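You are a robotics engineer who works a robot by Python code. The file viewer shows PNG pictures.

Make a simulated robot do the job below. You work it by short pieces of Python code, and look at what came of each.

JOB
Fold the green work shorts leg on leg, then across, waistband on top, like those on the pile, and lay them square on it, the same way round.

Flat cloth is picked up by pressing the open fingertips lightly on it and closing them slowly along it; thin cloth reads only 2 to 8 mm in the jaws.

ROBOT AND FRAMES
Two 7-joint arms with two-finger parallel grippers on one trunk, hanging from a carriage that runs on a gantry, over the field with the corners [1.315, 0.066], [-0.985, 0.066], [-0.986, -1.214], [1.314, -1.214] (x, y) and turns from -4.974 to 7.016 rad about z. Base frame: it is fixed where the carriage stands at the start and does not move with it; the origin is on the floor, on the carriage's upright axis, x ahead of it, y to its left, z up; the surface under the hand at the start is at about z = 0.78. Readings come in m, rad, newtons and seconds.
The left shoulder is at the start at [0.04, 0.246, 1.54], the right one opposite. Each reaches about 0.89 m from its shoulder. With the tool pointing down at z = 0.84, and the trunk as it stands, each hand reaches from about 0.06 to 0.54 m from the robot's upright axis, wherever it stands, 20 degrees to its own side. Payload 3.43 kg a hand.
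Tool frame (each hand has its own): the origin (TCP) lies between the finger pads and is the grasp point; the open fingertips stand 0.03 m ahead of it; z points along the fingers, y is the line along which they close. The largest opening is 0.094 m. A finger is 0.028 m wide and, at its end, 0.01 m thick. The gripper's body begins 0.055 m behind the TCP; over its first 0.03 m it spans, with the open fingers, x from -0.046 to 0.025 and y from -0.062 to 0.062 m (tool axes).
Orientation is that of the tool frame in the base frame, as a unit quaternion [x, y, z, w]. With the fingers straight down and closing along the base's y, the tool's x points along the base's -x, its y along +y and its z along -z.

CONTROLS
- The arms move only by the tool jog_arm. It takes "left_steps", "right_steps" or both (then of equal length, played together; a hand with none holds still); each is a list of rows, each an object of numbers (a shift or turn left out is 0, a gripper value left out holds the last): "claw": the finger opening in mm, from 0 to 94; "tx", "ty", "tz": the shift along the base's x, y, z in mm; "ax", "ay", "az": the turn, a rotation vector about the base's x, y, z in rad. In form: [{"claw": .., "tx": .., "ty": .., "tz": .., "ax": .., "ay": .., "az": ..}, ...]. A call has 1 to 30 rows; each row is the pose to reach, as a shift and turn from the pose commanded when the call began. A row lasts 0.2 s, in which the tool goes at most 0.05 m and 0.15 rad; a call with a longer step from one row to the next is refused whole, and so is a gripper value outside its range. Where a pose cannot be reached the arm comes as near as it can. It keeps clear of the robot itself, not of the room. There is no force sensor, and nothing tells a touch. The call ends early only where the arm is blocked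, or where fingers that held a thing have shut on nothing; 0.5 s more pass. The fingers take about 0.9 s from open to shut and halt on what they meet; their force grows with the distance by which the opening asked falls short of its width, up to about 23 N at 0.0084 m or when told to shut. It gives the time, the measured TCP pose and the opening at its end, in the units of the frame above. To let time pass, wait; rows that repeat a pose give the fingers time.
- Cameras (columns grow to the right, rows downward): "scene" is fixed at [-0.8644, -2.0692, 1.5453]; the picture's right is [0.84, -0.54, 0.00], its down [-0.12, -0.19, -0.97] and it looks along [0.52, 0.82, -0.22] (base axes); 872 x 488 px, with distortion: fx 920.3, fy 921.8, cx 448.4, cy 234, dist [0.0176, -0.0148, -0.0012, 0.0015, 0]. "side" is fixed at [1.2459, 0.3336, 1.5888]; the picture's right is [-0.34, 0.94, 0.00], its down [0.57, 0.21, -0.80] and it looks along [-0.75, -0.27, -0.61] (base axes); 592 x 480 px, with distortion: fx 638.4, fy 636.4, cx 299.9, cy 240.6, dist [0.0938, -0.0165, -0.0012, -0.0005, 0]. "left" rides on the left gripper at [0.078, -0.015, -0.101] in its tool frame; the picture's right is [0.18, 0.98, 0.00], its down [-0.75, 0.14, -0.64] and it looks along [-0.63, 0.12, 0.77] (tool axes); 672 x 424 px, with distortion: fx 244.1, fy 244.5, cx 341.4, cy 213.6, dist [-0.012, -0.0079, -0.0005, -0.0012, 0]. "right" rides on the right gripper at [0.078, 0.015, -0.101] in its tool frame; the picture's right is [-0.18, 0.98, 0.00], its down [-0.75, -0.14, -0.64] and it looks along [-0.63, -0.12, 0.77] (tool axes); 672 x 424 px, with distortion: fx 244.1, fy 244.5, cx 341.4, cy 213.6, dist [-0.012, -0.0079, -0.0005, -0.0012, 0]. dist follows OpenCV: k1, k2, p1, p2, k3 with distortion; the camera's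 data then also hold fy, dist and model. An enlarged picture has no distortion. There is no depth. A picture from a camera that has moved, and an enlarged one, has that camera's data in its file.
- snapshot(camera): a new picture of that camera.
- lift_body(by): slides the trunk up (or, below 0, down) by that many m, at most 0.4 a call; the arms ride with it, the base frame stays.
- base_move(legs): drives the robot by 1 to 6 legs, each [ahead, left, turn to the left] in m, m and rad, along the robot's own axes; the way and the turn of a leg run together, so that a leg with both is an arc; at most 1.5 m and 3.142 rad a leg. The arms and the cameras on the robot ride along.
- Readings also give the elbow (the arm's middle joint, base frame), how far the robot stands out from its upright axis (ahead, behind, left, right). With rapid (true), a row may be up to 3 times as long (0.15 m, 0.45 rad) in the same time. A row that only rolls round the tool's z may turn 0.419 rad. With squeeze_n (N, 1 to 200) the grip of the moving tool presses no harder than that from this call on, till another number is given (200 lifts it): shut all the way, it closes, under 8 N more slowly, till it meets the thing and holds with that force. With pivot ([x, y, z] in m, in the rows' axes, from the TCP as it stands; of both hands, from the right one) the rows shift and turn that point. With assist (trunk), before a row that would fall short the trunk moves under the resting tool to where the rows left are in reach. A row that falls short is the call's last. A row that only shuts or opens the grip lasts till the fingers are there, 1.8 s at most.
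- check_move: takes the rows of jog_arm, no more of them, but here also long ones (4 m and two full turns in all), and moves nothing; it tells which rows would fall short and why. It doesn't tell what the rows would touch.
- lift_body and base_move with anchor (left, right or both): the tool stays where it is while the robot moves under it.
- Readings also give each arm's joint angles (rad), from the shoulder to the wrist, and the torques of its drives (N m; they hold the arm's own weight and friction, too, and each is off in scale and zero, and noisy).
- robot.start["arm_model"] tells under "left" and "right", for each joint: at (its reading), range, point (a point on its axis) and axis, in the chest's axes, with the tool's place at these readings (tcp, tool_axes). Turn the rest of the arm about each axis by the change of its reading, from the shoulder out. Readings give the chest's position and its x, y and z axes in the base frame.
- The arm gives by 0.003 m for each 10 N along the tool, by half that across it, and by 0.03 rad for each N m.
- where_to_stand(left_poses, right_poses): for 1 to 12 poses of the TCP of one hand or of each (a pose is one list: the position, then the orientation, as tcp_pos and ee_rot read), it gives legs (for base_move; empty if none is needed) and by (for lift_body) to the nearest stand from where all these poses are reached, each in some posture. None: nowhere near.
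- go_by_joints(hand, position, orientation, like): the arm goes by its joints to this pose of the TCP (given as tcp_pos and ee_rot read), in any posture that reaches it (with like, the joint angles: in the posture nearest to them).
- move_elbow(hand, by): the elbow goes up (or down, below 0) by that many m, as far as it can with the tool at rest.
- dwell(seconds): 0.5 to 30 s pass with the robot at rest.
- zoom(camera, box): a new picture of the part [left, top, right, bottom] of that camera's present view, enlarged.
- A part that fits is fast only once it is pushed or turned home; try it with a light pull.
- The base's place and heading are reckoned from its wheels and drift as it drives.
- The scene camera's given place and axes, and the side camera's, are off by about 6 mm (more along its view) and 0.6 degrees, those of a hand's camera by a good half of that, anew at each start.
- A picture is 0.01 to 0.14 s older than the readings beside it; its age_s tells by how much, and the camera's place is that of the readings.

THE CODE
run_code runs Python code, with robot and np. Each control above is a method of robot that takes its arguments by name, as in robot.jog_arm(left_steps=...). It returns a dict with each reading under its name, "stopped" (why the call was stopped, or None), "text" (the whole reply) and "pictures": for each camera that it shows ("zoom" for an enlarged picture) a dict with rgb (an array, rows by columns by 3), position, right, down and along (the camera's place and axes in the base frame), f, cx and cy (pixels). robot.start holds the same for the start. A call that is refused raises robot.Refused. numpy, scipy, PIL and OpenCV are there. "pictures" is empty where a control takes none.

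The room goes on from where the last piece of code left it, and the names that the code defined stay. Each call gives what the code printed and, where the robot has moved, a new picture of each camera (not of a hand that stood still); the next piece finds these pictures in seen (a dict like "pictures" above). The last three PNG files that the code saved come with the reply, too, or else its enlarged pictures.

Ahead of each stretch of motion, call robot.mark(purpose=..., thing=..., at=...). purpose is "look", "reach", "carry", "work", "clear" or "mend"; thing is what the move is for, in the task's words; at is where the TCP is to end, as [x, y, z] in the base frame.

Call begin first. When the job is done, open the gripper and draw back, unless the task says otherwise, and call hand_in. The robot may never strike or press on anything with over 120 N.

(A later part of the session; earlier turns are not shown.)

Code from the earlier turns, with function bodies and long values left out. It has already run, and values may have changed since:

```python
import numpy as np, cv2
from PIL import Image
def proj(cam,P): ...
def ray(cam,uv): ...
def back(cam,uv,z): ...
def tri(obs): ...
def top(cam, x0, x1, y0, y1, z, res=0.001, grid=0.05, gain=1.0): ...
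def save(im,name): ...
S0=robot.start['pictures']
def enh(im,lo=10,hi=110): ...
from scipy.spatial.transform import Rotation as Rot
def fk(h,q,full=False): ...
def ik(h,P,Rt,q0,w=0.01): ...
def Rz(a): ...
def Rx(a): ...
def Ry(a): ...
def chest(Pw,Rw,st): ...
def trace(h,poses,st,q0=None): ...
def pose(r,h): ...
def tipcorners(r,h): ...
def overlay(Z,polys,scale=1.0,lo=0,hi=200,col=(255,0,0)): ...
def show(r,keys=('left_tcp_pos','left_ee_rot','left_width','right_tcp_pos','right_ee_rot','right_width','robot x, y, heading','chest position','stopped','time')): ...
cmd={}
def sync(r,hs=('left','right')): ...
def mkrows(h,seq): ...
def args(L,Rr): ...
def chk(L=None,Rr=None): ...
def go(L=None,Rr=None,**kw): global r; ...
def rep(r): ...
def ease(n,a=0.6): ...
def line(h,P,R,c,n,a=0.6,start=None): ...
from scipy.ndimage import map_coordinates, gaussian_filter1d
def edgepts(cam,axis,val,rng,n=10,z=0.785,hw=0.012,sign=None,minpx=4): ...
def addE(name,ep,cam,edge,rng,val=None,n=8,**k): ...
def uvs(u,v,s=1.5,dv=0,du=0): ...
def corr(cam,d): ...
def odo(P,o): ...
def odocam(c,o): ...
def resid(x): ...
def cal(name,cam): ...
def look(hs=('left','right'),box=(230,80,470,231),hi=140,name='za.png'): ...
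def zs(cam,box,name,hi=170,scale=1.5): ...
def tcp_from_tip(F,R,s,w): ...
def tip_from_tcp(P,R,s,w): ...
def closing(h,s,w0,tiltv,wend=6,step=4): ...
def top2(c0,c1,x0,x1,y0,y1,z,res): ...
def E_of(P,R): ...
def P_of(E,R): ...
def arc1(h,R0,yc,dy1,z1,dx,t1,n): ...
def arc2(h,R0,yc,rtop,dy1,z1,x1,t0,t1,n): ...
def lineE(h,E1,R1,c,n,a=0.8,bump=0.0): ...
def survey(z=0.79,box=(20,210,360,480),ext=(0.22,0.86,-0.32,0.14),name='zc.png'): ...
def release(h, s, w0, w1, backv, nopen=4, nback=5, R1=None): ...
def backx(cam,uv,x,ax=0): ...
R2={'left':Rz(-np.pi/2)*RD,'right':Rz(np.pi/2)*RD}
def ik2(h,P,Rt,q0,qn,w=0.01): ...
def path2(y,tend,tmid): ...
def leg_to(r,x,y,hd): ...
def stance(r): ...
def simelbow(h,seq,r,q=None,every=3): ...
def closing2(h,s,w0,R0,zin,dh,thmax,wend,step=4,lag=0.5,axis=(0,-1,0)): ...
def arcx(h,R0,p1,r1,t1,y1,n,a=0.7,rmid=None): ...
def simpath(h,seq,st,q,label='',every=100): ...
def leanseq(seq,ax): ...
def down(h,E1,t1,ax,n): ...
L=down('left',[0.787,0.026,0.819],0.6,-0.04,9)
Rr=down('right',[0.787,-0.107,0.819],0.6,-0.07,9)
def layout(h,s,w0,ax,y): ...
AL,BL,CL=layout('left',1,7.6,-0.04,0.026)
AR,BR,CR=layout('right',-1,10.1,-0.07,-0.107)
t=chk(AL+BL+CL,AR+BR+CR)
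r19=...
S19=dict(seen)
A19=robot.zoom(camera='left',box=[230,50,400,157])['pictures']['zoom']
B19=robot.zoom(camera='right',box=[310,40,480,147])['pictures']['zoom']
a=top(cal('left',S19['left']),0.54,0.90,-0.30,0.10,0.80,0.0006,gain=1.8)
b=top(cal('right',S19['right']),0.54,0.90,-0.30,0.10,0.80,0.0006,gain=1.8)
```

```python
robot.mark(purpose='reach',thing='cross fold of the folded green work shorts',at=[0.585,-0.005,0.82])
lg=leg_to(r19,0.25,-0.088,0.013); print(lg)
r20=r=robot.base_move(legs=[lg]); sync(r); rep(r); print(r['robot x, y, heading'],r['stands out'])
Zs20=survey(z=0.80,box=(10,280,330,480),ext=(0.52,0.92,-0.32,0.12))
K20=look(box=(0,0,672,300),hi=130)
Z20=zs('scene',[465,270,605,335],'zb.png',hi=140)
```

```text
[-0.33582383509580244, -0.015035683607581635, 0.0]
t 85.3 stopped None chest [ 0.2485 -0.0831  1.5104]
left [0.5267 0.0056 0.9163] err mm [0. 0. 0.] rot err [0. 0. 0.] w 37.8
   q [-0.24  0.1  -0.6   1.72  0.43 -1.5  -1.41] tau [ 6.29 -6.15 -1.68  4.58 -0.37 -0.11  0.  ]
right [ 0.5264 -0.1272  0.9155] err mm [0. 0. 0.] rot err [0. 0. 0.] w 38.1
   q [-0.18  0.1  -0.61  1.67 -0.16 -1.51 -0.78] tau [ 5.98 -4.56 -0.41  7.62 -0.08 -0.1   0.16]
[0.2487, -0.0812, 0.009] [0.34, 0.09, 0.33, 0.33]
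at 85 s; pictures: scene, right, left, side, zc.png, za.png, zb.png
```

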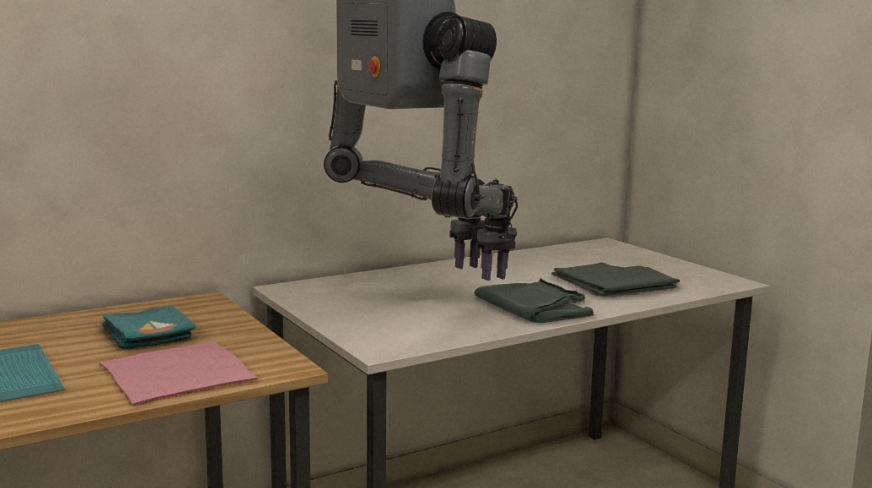

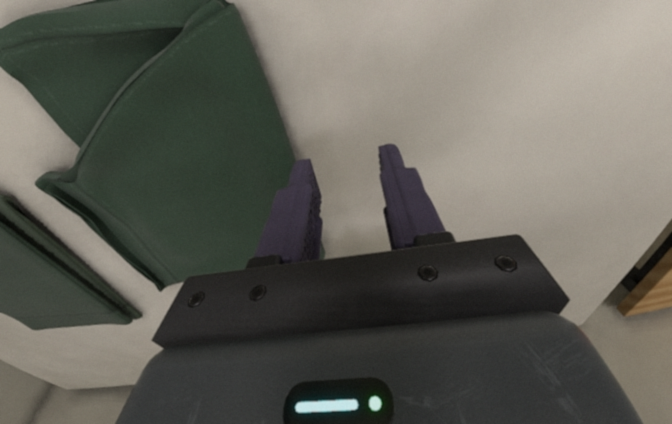

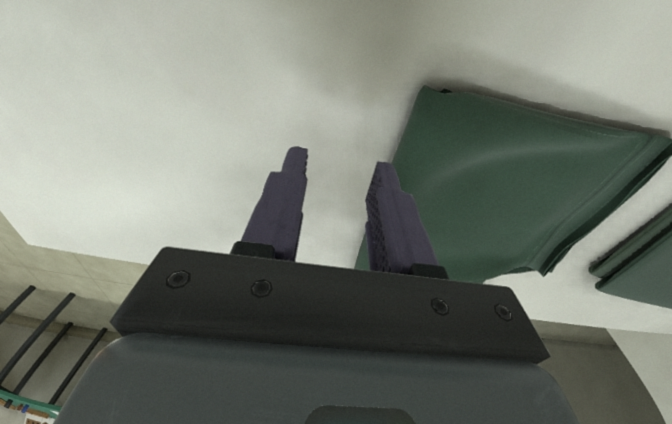

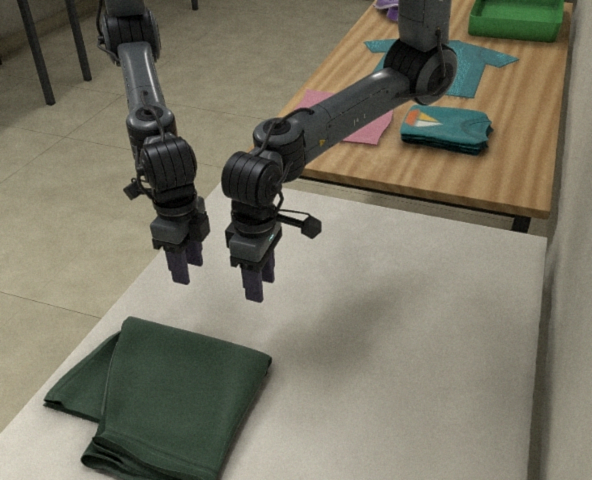

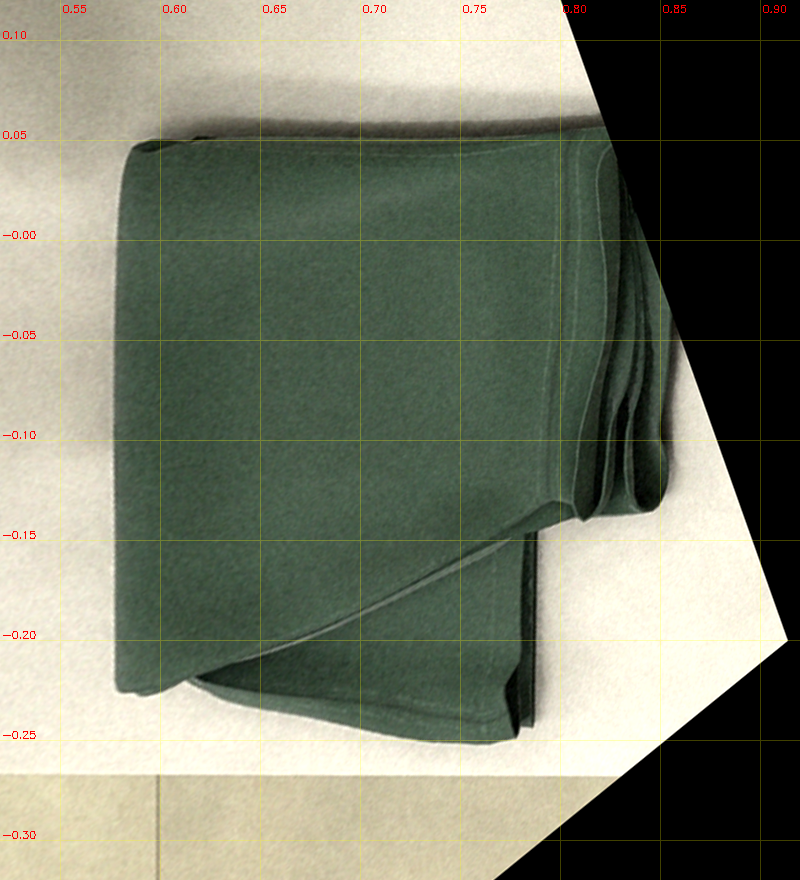

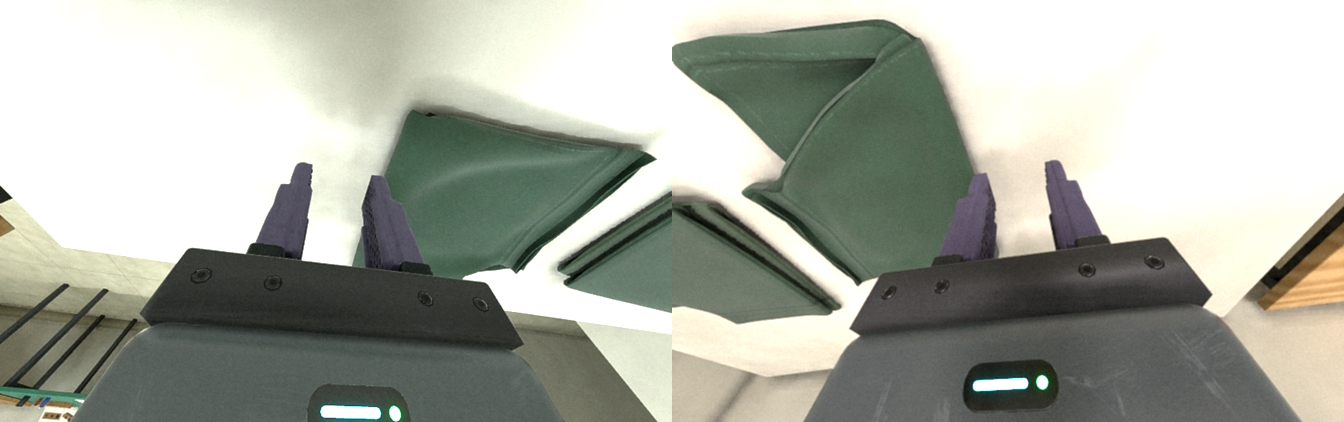

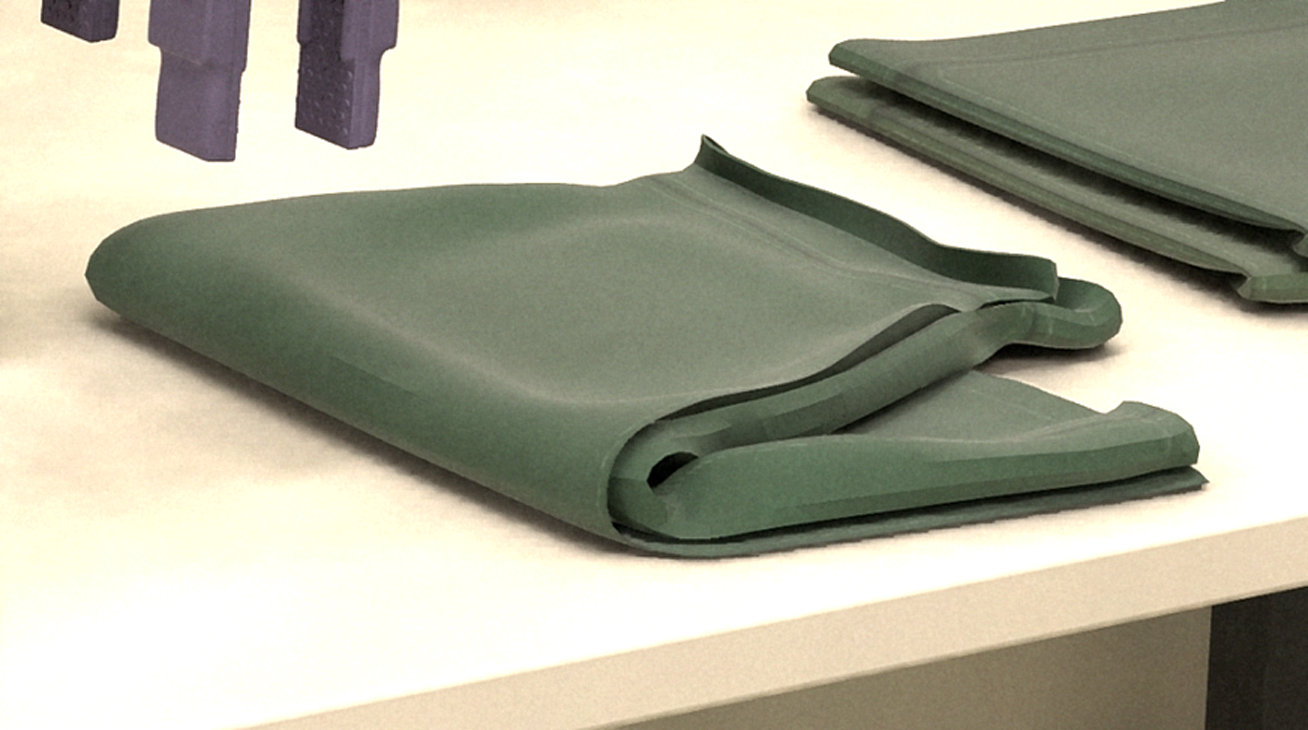

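```python
cs=cal('scene',Z20)
prof=[(900,530),(800,549),(720,557),(660,553),(625,540),(610,520),(607,490),(612,462),(630,434),(660,415),(700,402),(760,389),(820,375)]
Q=np.array([backx(cs,uvs(*p),-0.226,1) for p in prof]); print(np.round(Q[:,[0,2]]-[0,0.78],3).tolist())
def sil(cam,y,z=0.80,x0=0.53,x1=0.62,thr=None):
    xs=np.arange(x0,x1,0.0002); uv=proj(cam,np.stack([xs,np.full_like(xs,y),np.full_like(xs,z)],1))
    im=cam['rgb'].astype(float); g=map_coordinates(im[...,0],[uv[:,1],uv[:,0]],order=1)
    i=np.argmin(np.gradient(gaussian_filter1d(g,4,mode='nearest')))
    return np.array([xs[i],y,z])
import PIL.ImageDraw as ID
img=Image.new('RGB',(1300,520),'white'); d=ID.Draw(img)
def px(x,z,o): return (o+(x-0.55)*6000,480-(z-0.78)*6000)
for o,y in ((20,-0.01),(670,-0.15)):
    for gx in np.arange(0.55,0.651,0.01): d.line([px(gx,0.78,o),px(gx,0.85,o)],fill=(220,220,220)); d.text(px(gx,0.779,o),'%.2f'%gx,fill='black')
    for gz in np.arange(0.78,0.851,0.01): d.line([px(0.55,gz,o),px(0.65,gz,o)],fill=(220,220,220))
    for nm,cam,col in (('side',cal('side',Zs20),'red'),('l19',cal('left',S19['left']),'blue'),('r19',cal('right',S19['right']),'blue'),('l20',cal('left',K20['left']),'green'),('r20',cal('right',K20['right']),'green')):
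        P=sil(cam,y); C=cam['position']; dv=(C-P); dv/=np.hypot(dv[0],dv[2])
        print(y,nm,np.round(P,4)); d.line([px(P[0]-0.02*dv[0],P[2]-0.02*dv[2],o),px(P[0]+0.05*dv[0],P[2]+0.05*dv[2],o)],fill=col)
    d.line([px(q[0],q[2],o) for q in Q],fill='black',width=2)
img.save('za.png')
```

```text
[[0.685, -0.007], [0.648, -0.007], [0.619, -0.005], [0.597, 0.0], [0.584, 0.006], [0.578, 0.013], [0.577, 0.022], [0.578, 0.03], [0.584, 0.037], [0.595, 0.041], [0.609, 0.043], [0.63, 0.044], [0.652, 0.045]]
-0.01 side [ 0.578 -0.01   0.8  ]
-0.01 l19 [ 0.5738 -0.01    0.8   ]
-0.01 r19 [ 0.5758 -0.01    0.8   ]
-0.01 l20 [ 0.5756 -0.01    0.8   ]
-0.01 r20 [ 0.5716 -0.01    0.8   ]
-0.15 side [ 0.5772 -0.15    0.8   ]
-0.15 l19 [ 0.5746 -0.15    0.8   ]
-0.15 r19 [ 0.6182 -0.15    0.8   ]
-0.15 l20 [ 0.573 -0.15   0.8  ]
-0.15 r20 [ 0.5728 -0.15    0.8   ]
at 85 s; pictures: za.png
```

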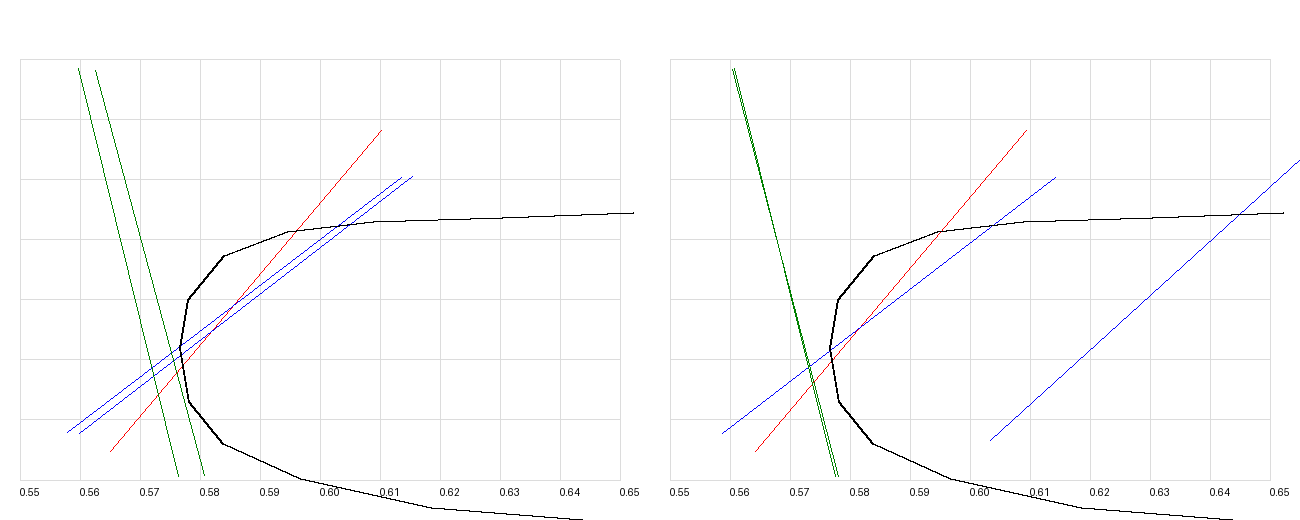

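```python
TH=0.47
SI={'left':1,'right':-1}      # tool-y side of the finger that lies toward +x
RG={h:Ry(-TH)*R2[h] for h in SI}
GY={'left':-0.004,'right':-0.176}; NX={'left':0.5765,'right':0.5745}
def bez(h,P1,R1,c,ctrl,n,a=0.8):
    P0,R0,c0=cmd[h]; rv=(R1*R0.inv()).as_rotvec(); seq=[]
    for s in ease(n,a):
        P=(1-s)**2*P0+2*s*(1-s)*np.array(ctrl)+s*s*np.array(P1); u=min(1,s*1.3)
        seq.append((P,Rot.from_rotvec(rv*u)*R0,None if c is None else c0+(c-c0)*u))
    return seq
SEQ={}
for h in SI:
    P1=tcp_from_tip([NX[h]-0.009,GY[h],0.7856],RG[h],-SI[h],52)
    print(h,'upper tip',np.round(tip_from_tcp(P1,RG[h],SI[h],52),4))
    SEQ[h]=bez(h,P1,RG[h],52,P1+[0,0,0.075],11)
t=chk(SEQ['left'],SEQ['right'])
if 'every row' in t:
    robot.mark(purpose='reach',thing='cross fold of the folded green work shorts',at=[float(v) for v in SEQ['left'][-1][0]])
    r21=go(SEQ['left'],SEQ['right'])
    K21=look(box=(200,20,500,209),hi=130)
    Z21=zs('scene',[465,270,605,335],'zb.png',hi=140)
    Zs21=zs('side',[90,270,310,420],'zc.png',hi=130,scale=2)
```

```text
left upper tip [ 0.6139 -0.004   0.8092]
right upper tip [ 0.6119 -0.176   0.8092]
every row is in reach
t 87.8 stopped None chest [ 0.2482 -0.0832  1.5104]
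left [ 0.5775 -0.0049  0.8248] err mm [ 0.4 -0.9  0.7] rot err [ 0.     0.002 -0.   ] w 51.0
   q [-0.18  0.12 -0.74  1.35  0.47 -0.72 -1.22] tau [ 6.39 -6.13 -1.33  4.58  0.03  0.32 -0.04]
right [ 0.575  -0.176   0.8246] err mm [-0.1  0.   0.5] rot err [-0.001  0.    -0.002] w 53.2
   q [ 0.08  0.39 -1.21  1.39  0.37 -0.87 -0.62] tau [ 7.86 -1.03  2.01  5.99  0.71  0.26  0.13]
["left joints allow a turn about the tool's z of: [4.363, -1.047]", "right joints allow a turn about the tool's z of: [2.443, -4.189]"]
at 88 s; pictures: scene, right, left, side, za.png, zb.png, zc.png
```

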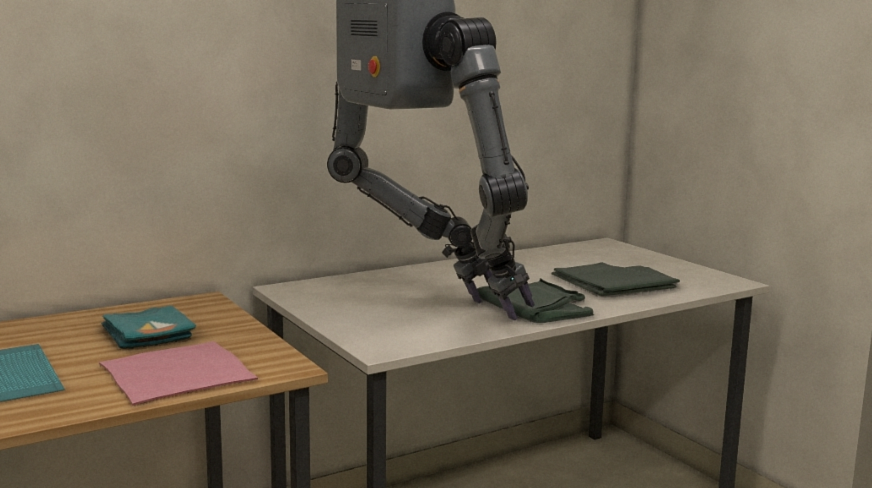

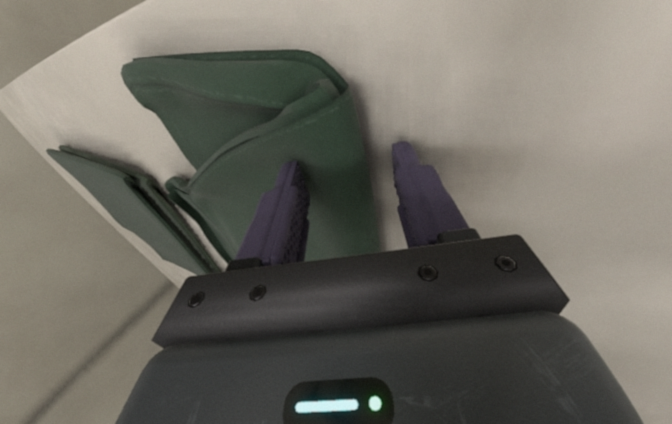

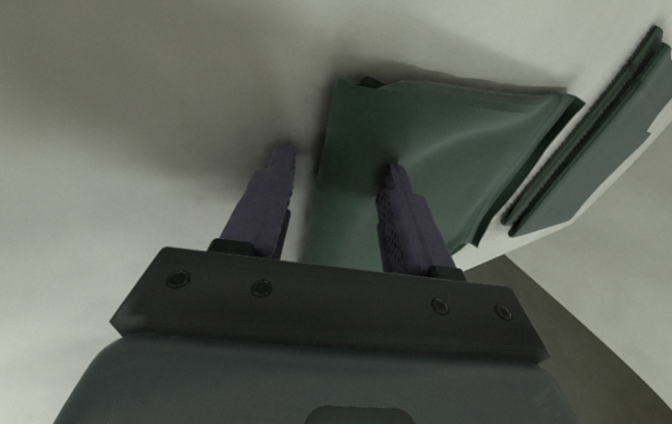

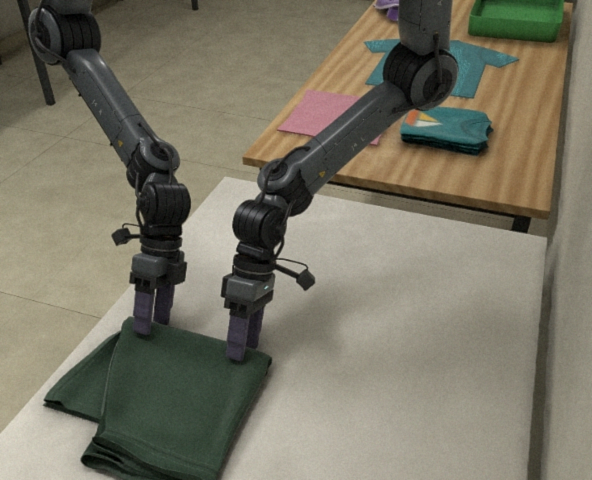

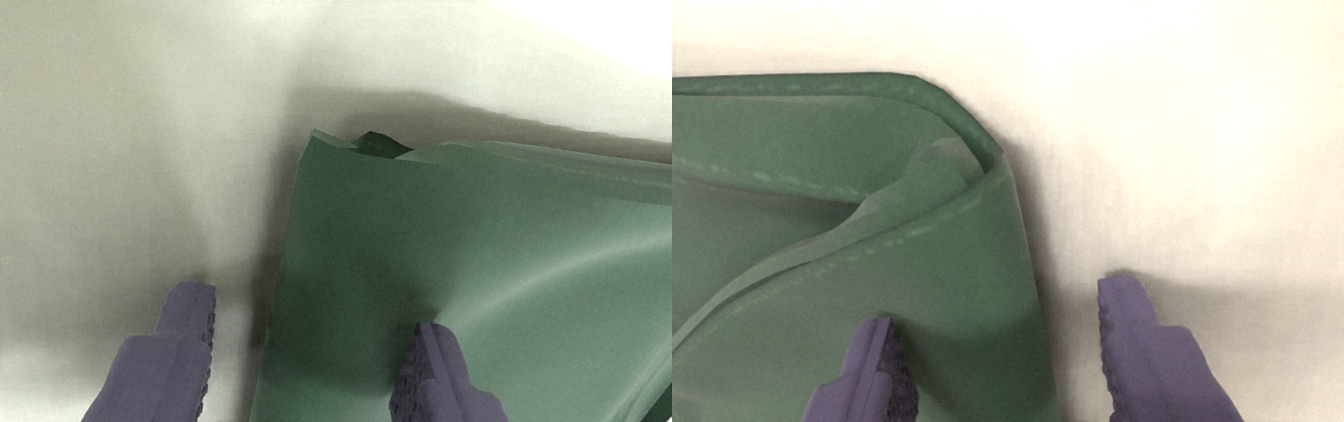

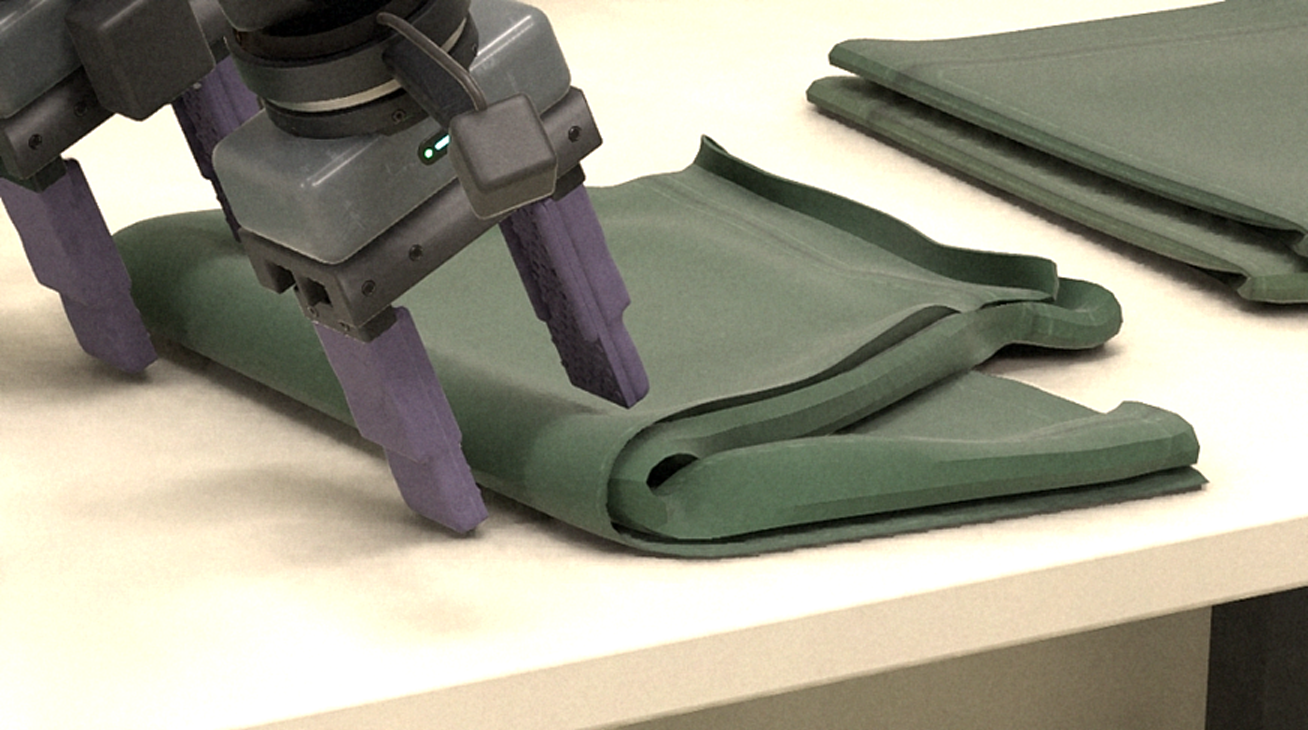

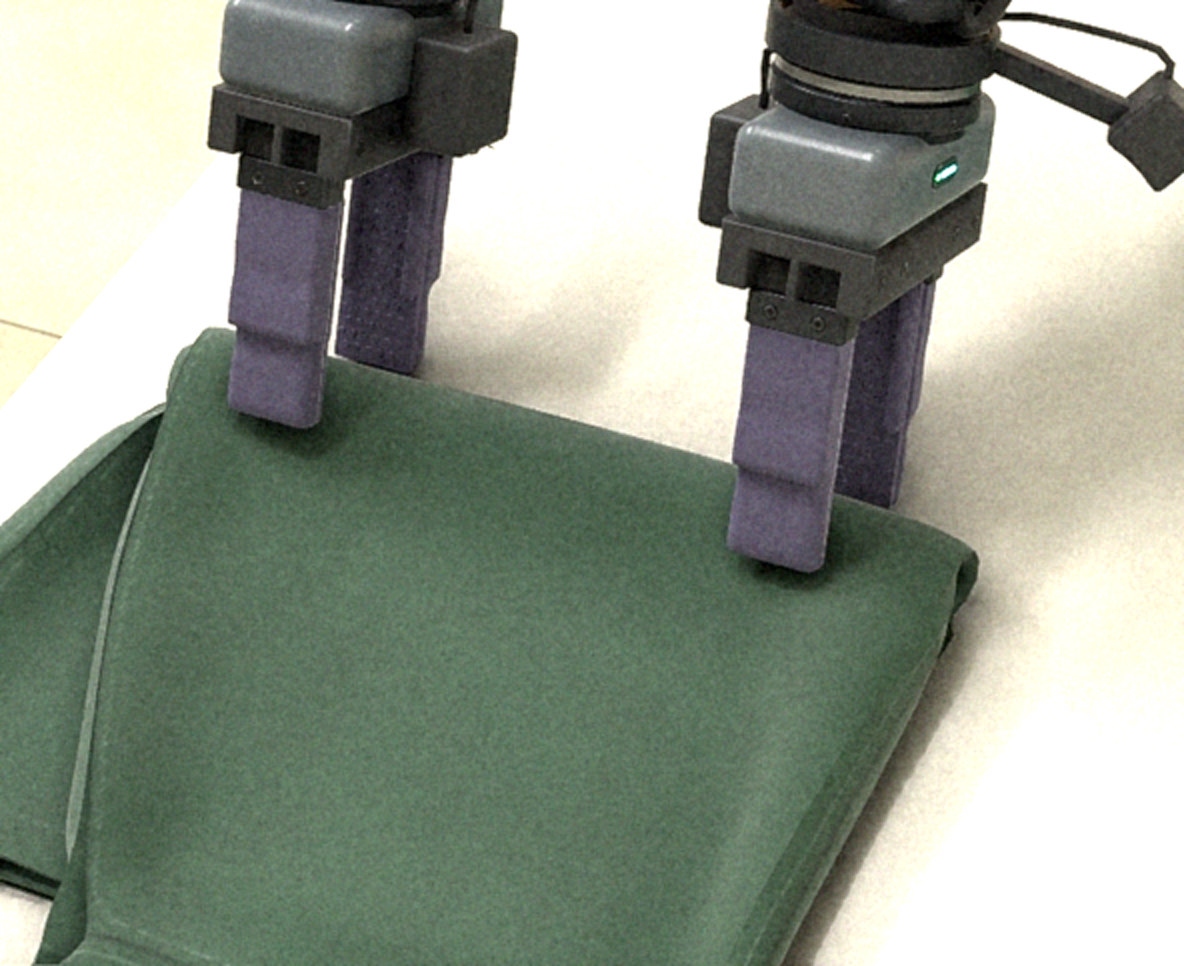

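```python
def clampseq(h):
    s=SI[h]; P,R,_=cmd[h]; xu=tip_from_tcp(P,R,s,52)[0]; seq=[]; prev=52
    for w in [48,44,40,36,32,28,24,20,16,12,0,0]:
        wm=max(0.4*prev+0.6*w,10); th=np.interp(wm,[10,24,40,52],[0.55,0.44,0.40,TH]); Rn=Ry(-th)*R2[h]
        zl=0.7799+0.0098*np.sin(th)+np.interp(wm,[10,22],[0.003,0])
        seq.append((tcp_from_tip([xu,GY[h],zl+wm/1000*np.sin(th)],Rn,s,wm),Rn,w)); prev=w
    return seq
L=clampseq('left'); Rr=clampseq('right')
r22=go(L,Rr)
K22=look(box=(220,50,460,201),hi=120)
Z22=zs('scene',[465,270,605,335],'zb.png',hi=140)
Zs22=zs('side',[90,270,310,420],'zc.png',hi=130,scale=2)
```

```text
t 90.6 stopped None chest [ 0.2482 -0.0831  1.5102]
left [ 0.5928 -0.0048  0.8179] err mm [-1.1 -0.8  1.7] rot err [-0.003 -0.006 -0.001] w 9.5
   q [-0.17  0.1  -0.74  1.28  0.48 -0.59 -1.22] tau [ 6.02 -3.97 -0.95  2.79  0.38 -0.03 -0.06]
right [ 0.5919 -0.1757  0.8166] err mm [-0.   0.3  0.4] rot err [-0.003 -0.001  0.004] w 12.9
   q [ 0.11  0.36 -1.26  1.3   0.45 -0.78 -0.63] tau [7.83 1.06 3.25 5.33 1.09 0.11 0.19]
["left joints allow a turn about the tool's z of: [4.189, -1.047]", "right joints allow a turn about the tool's z of: [2.443, -4.189]"]
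at 91 s; pictures: scene, right, left, side, za.png, zb.png, zc.png
```

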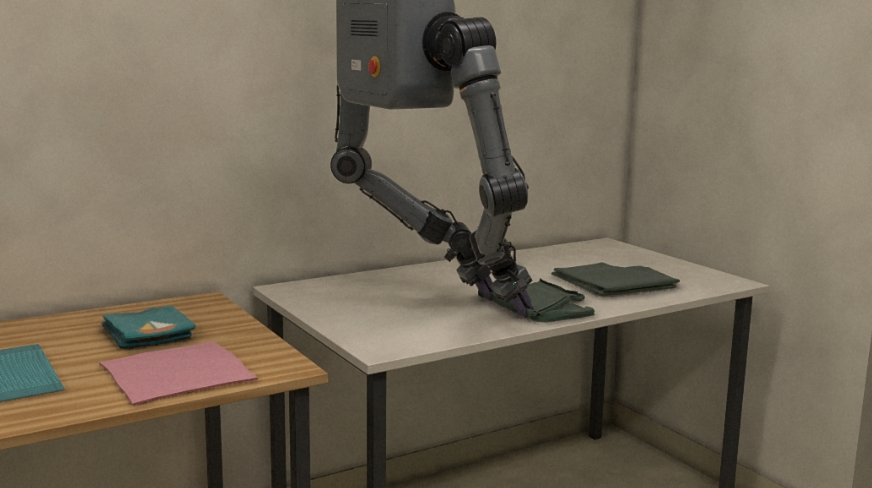

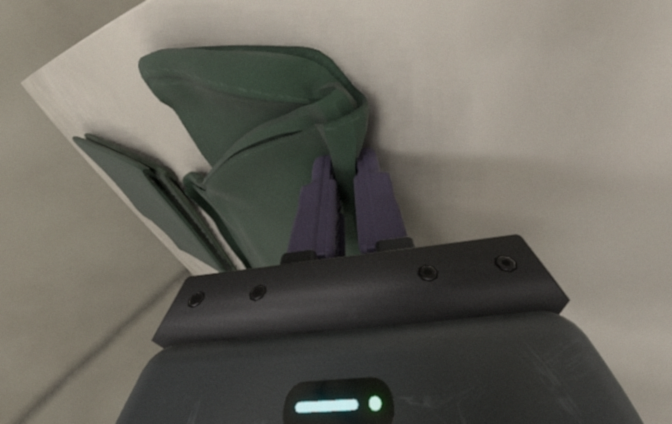

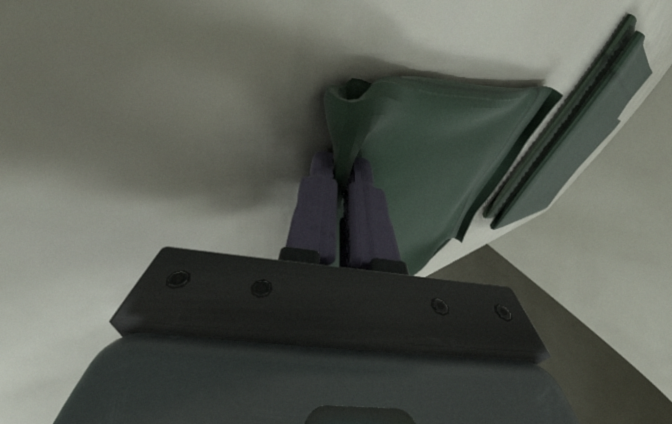

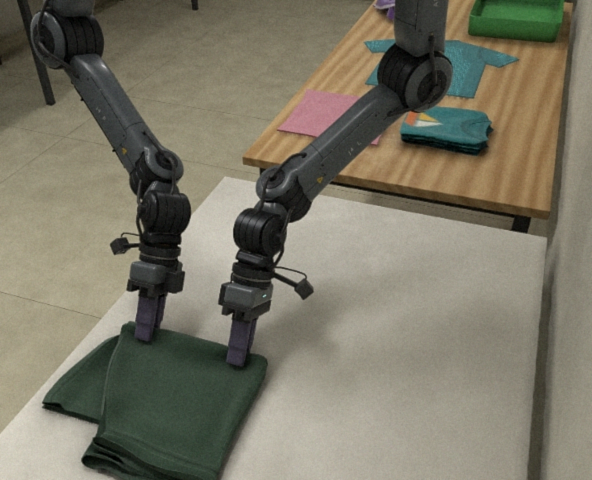

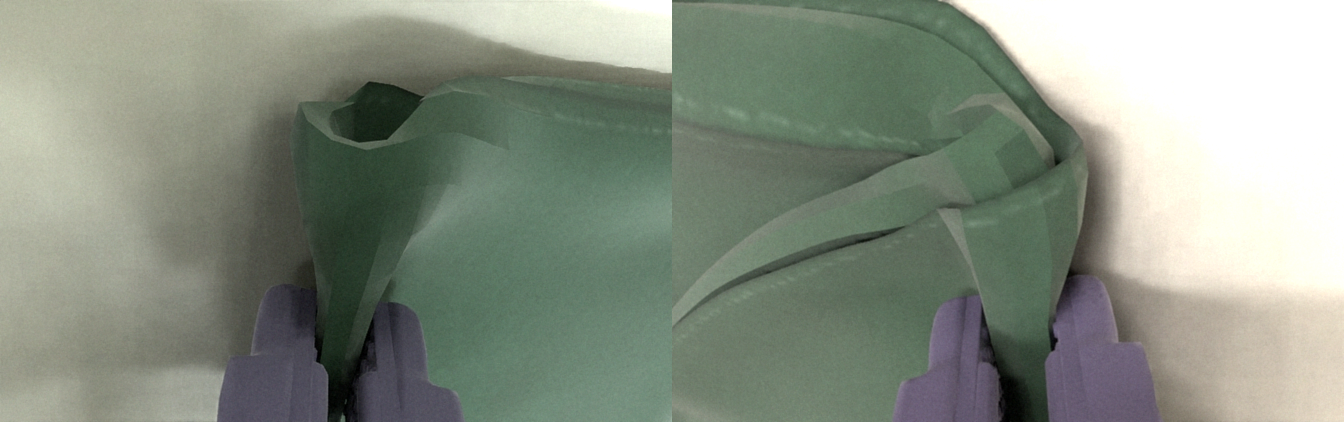

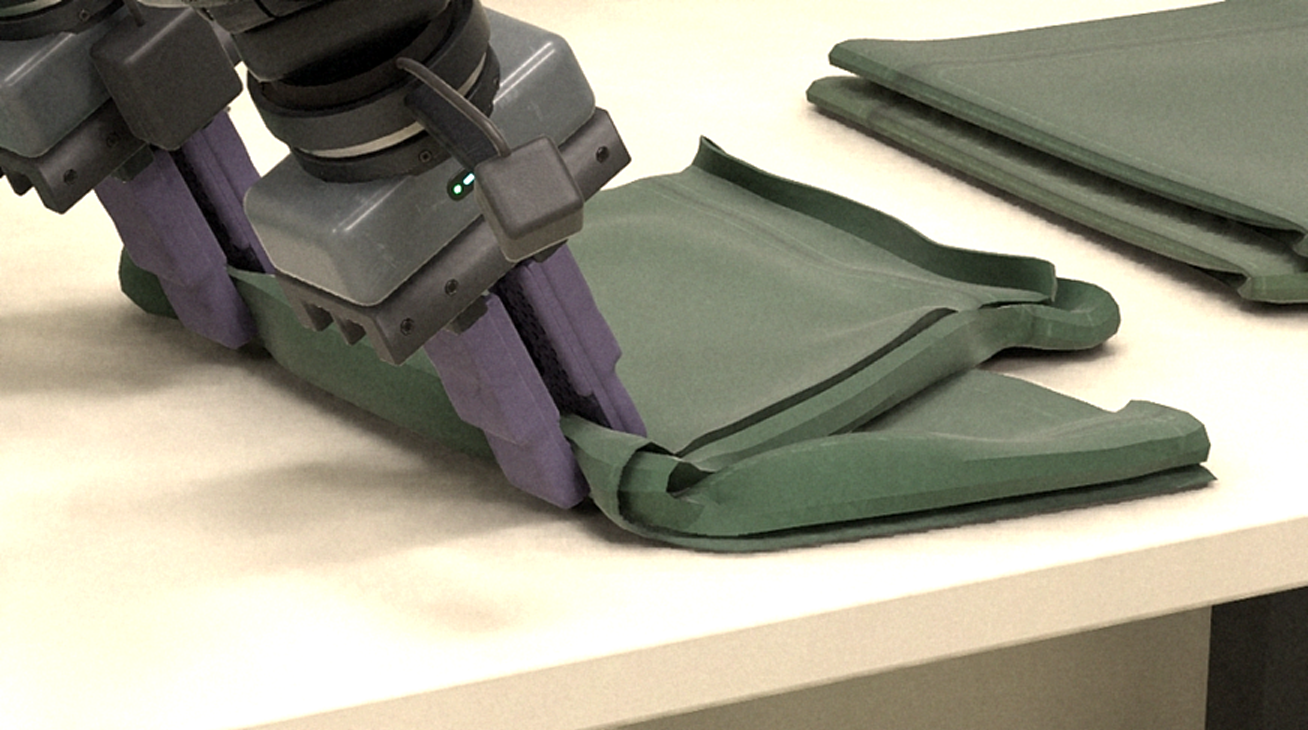

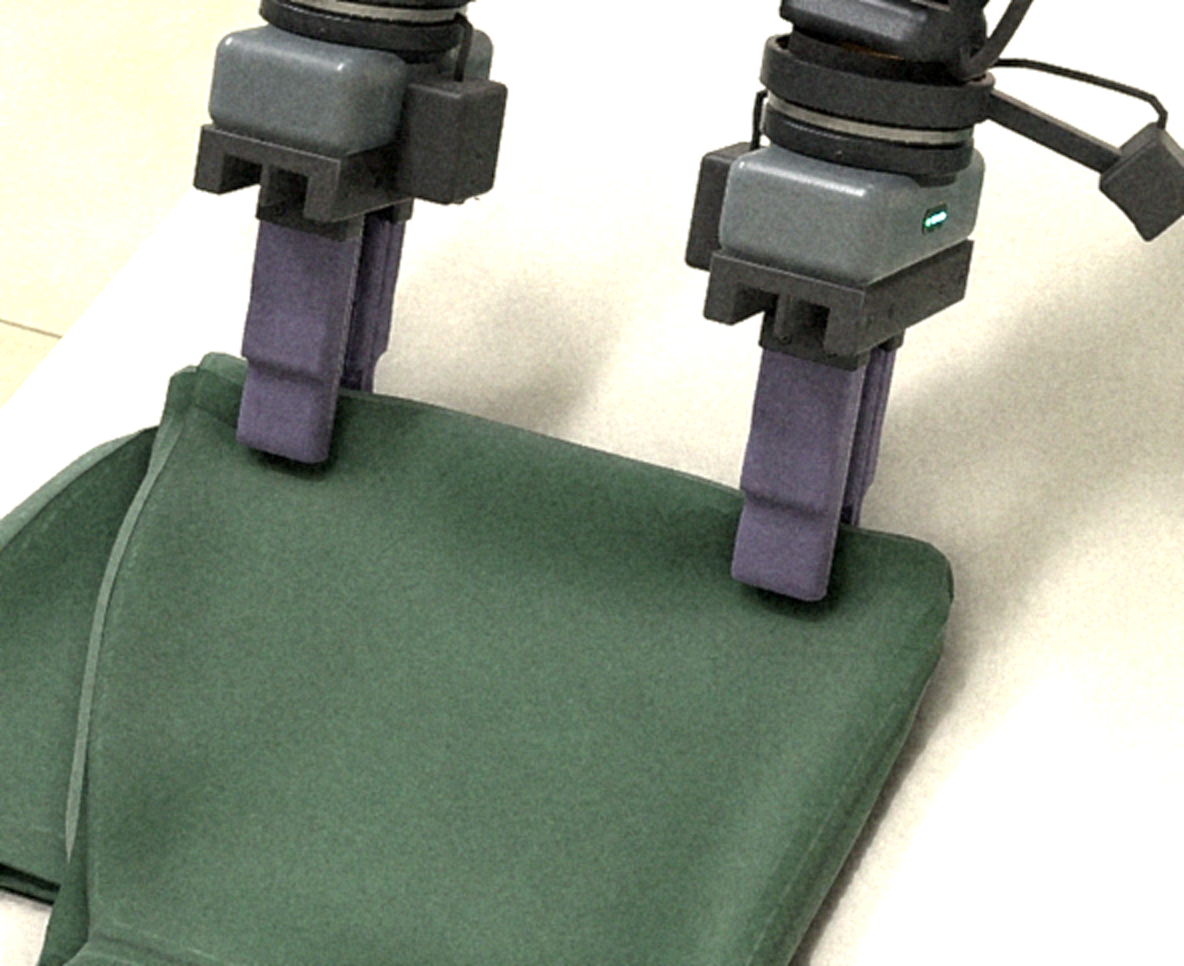

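```python
print('room corner',np.round(backx(cal('scene',S0['scene']),(627,220),0.476,1),3),np.round(backx(cal('scene',S0['scene']),(634,100),0.476,1),3))
L=lineE('left',[0.650,GY['left'],0.905],Ry(-0.5)*R2['left'],0,7); Rr=lineE('right',[0.648,GY['right'],0.905],Ry(-0.5)*R2['right'],0,7)
t=chk(L,Rr)
if 'every row' in t:
    robot.mark(purpose='carry',thing='folded green work shorts onto the pile',at=[0.972,-0.143,0.84])
    r23=go(L,Rr)
    K23=look(box=(120,0,560,277),hi=120)
    Z23=zs('scene',[455,225,635,335],'zb.png',hi=140)
```

```text
room corner [1.577 0.476 0.829] [1.572 0.476 1.284]
every row is in reach
t 92.8 stopped None chest [ 0.2481 -0.0831  1.5102]
left [ 0.6354 -0.0044  0.9312] err mm [-0.2 -0.4 -0.1] rot err [ 0.    -0.003 -0.   ] w 8.4
   q [-0.13  0.16 -0.75  1.65  0.58 -0.98 -1.37] tau [ 9.91 -3.15  0.29  5.19  0.26  0.54 -0.09]
right [ 0.6333 -0.1757  0.9313] err mm [-0.3  0.3 -0. ] rot err [ 0.005 -0.     0.004] w 8.4
   q [ 0.12  0.48 -1.09  1.7   0.28 -1.1  -0.68] tau [9.81 1.25 4.05 6.51 1.   0.05 0.12]
["left joints allow a turn about the tool's z of: [4.538, -0.873]", "right joints allow a turn about the tool's z of: [2.269, -4.538]"]
at 93 s; pictures: scene, right, left, side, za.png, zb.png
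```

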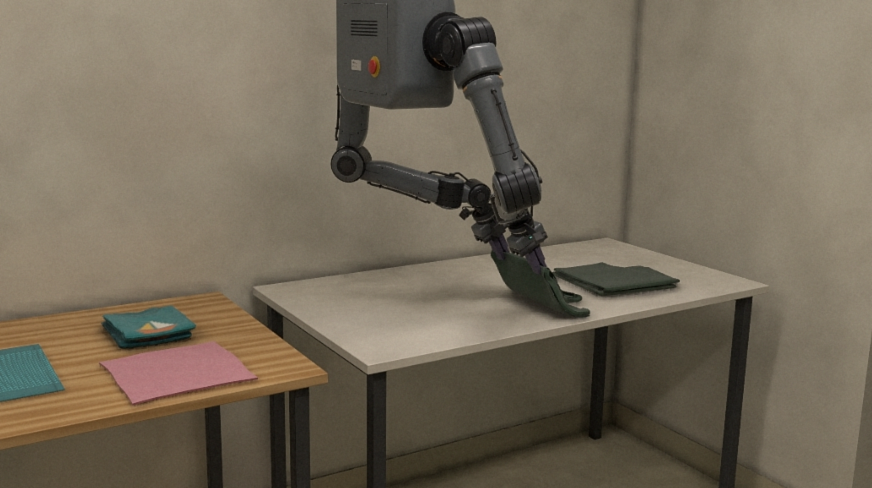

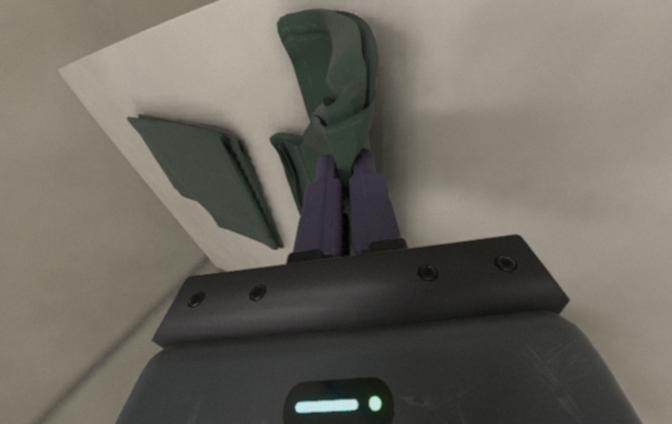

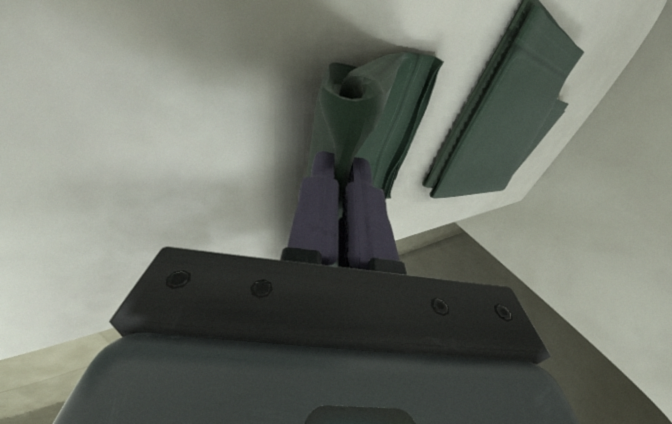

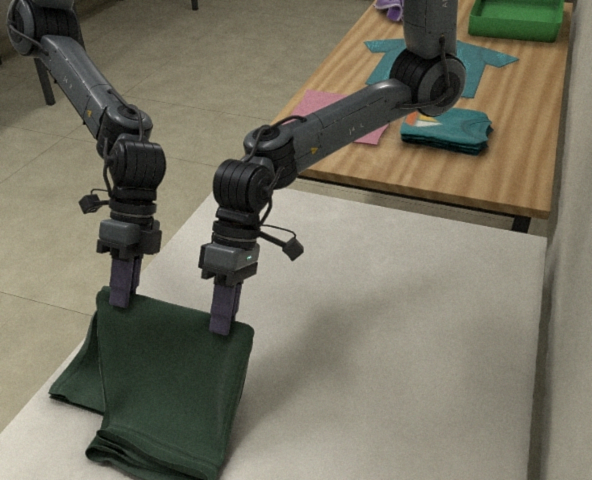

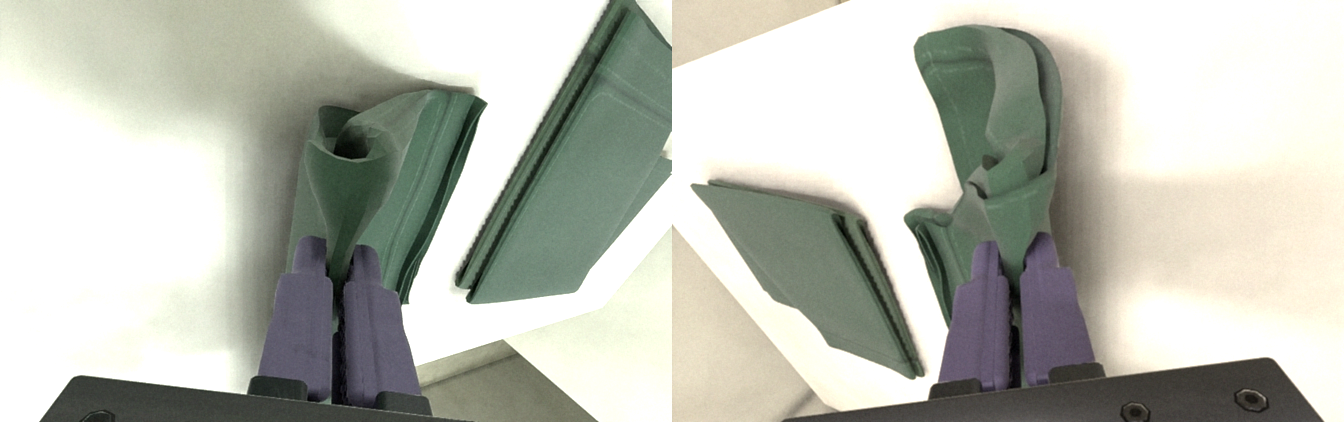

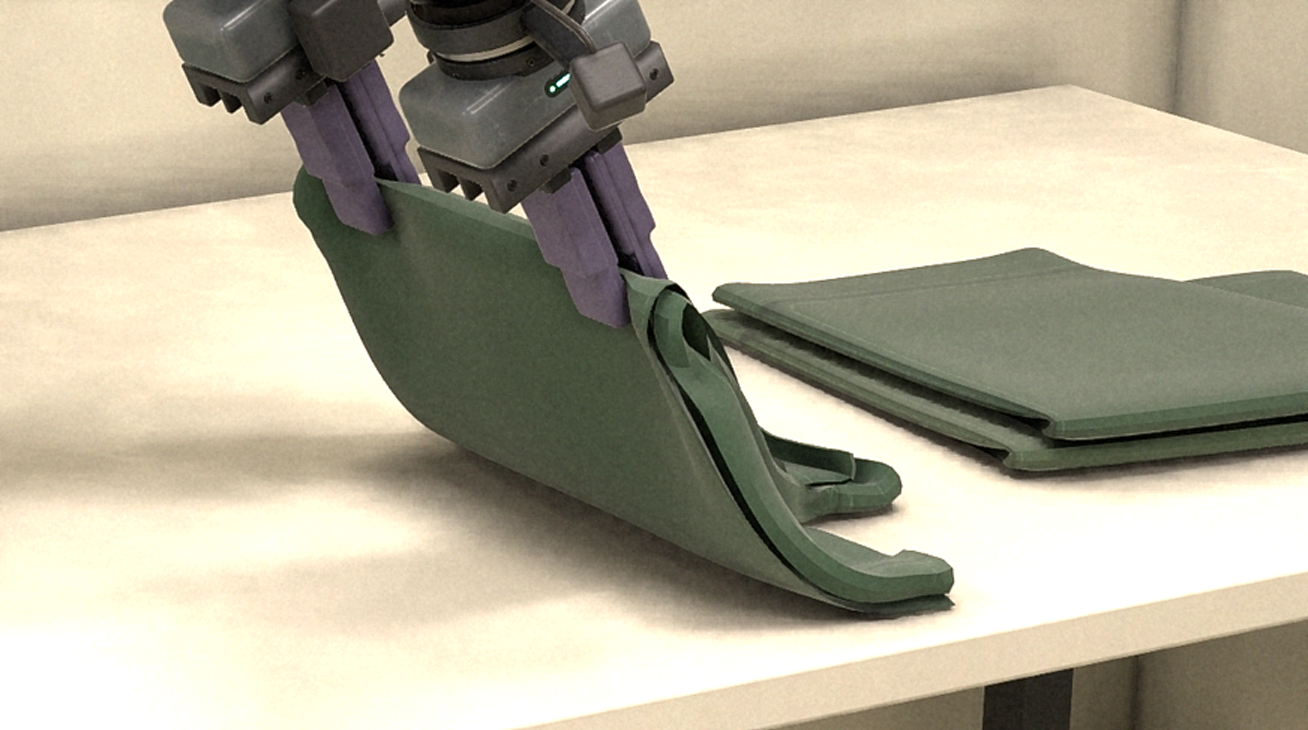

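```python
_=look(box=(285,70,405,190),hi=100)
_=zs('scene',[530,255,580,300],'zb.png',hi=100)
_=zs('side',[60,260,160,350],'zc.png',hi=100,scale=1.5)
```

```text
at 93 s; pictures: za.png, zb.png, zc.png
```

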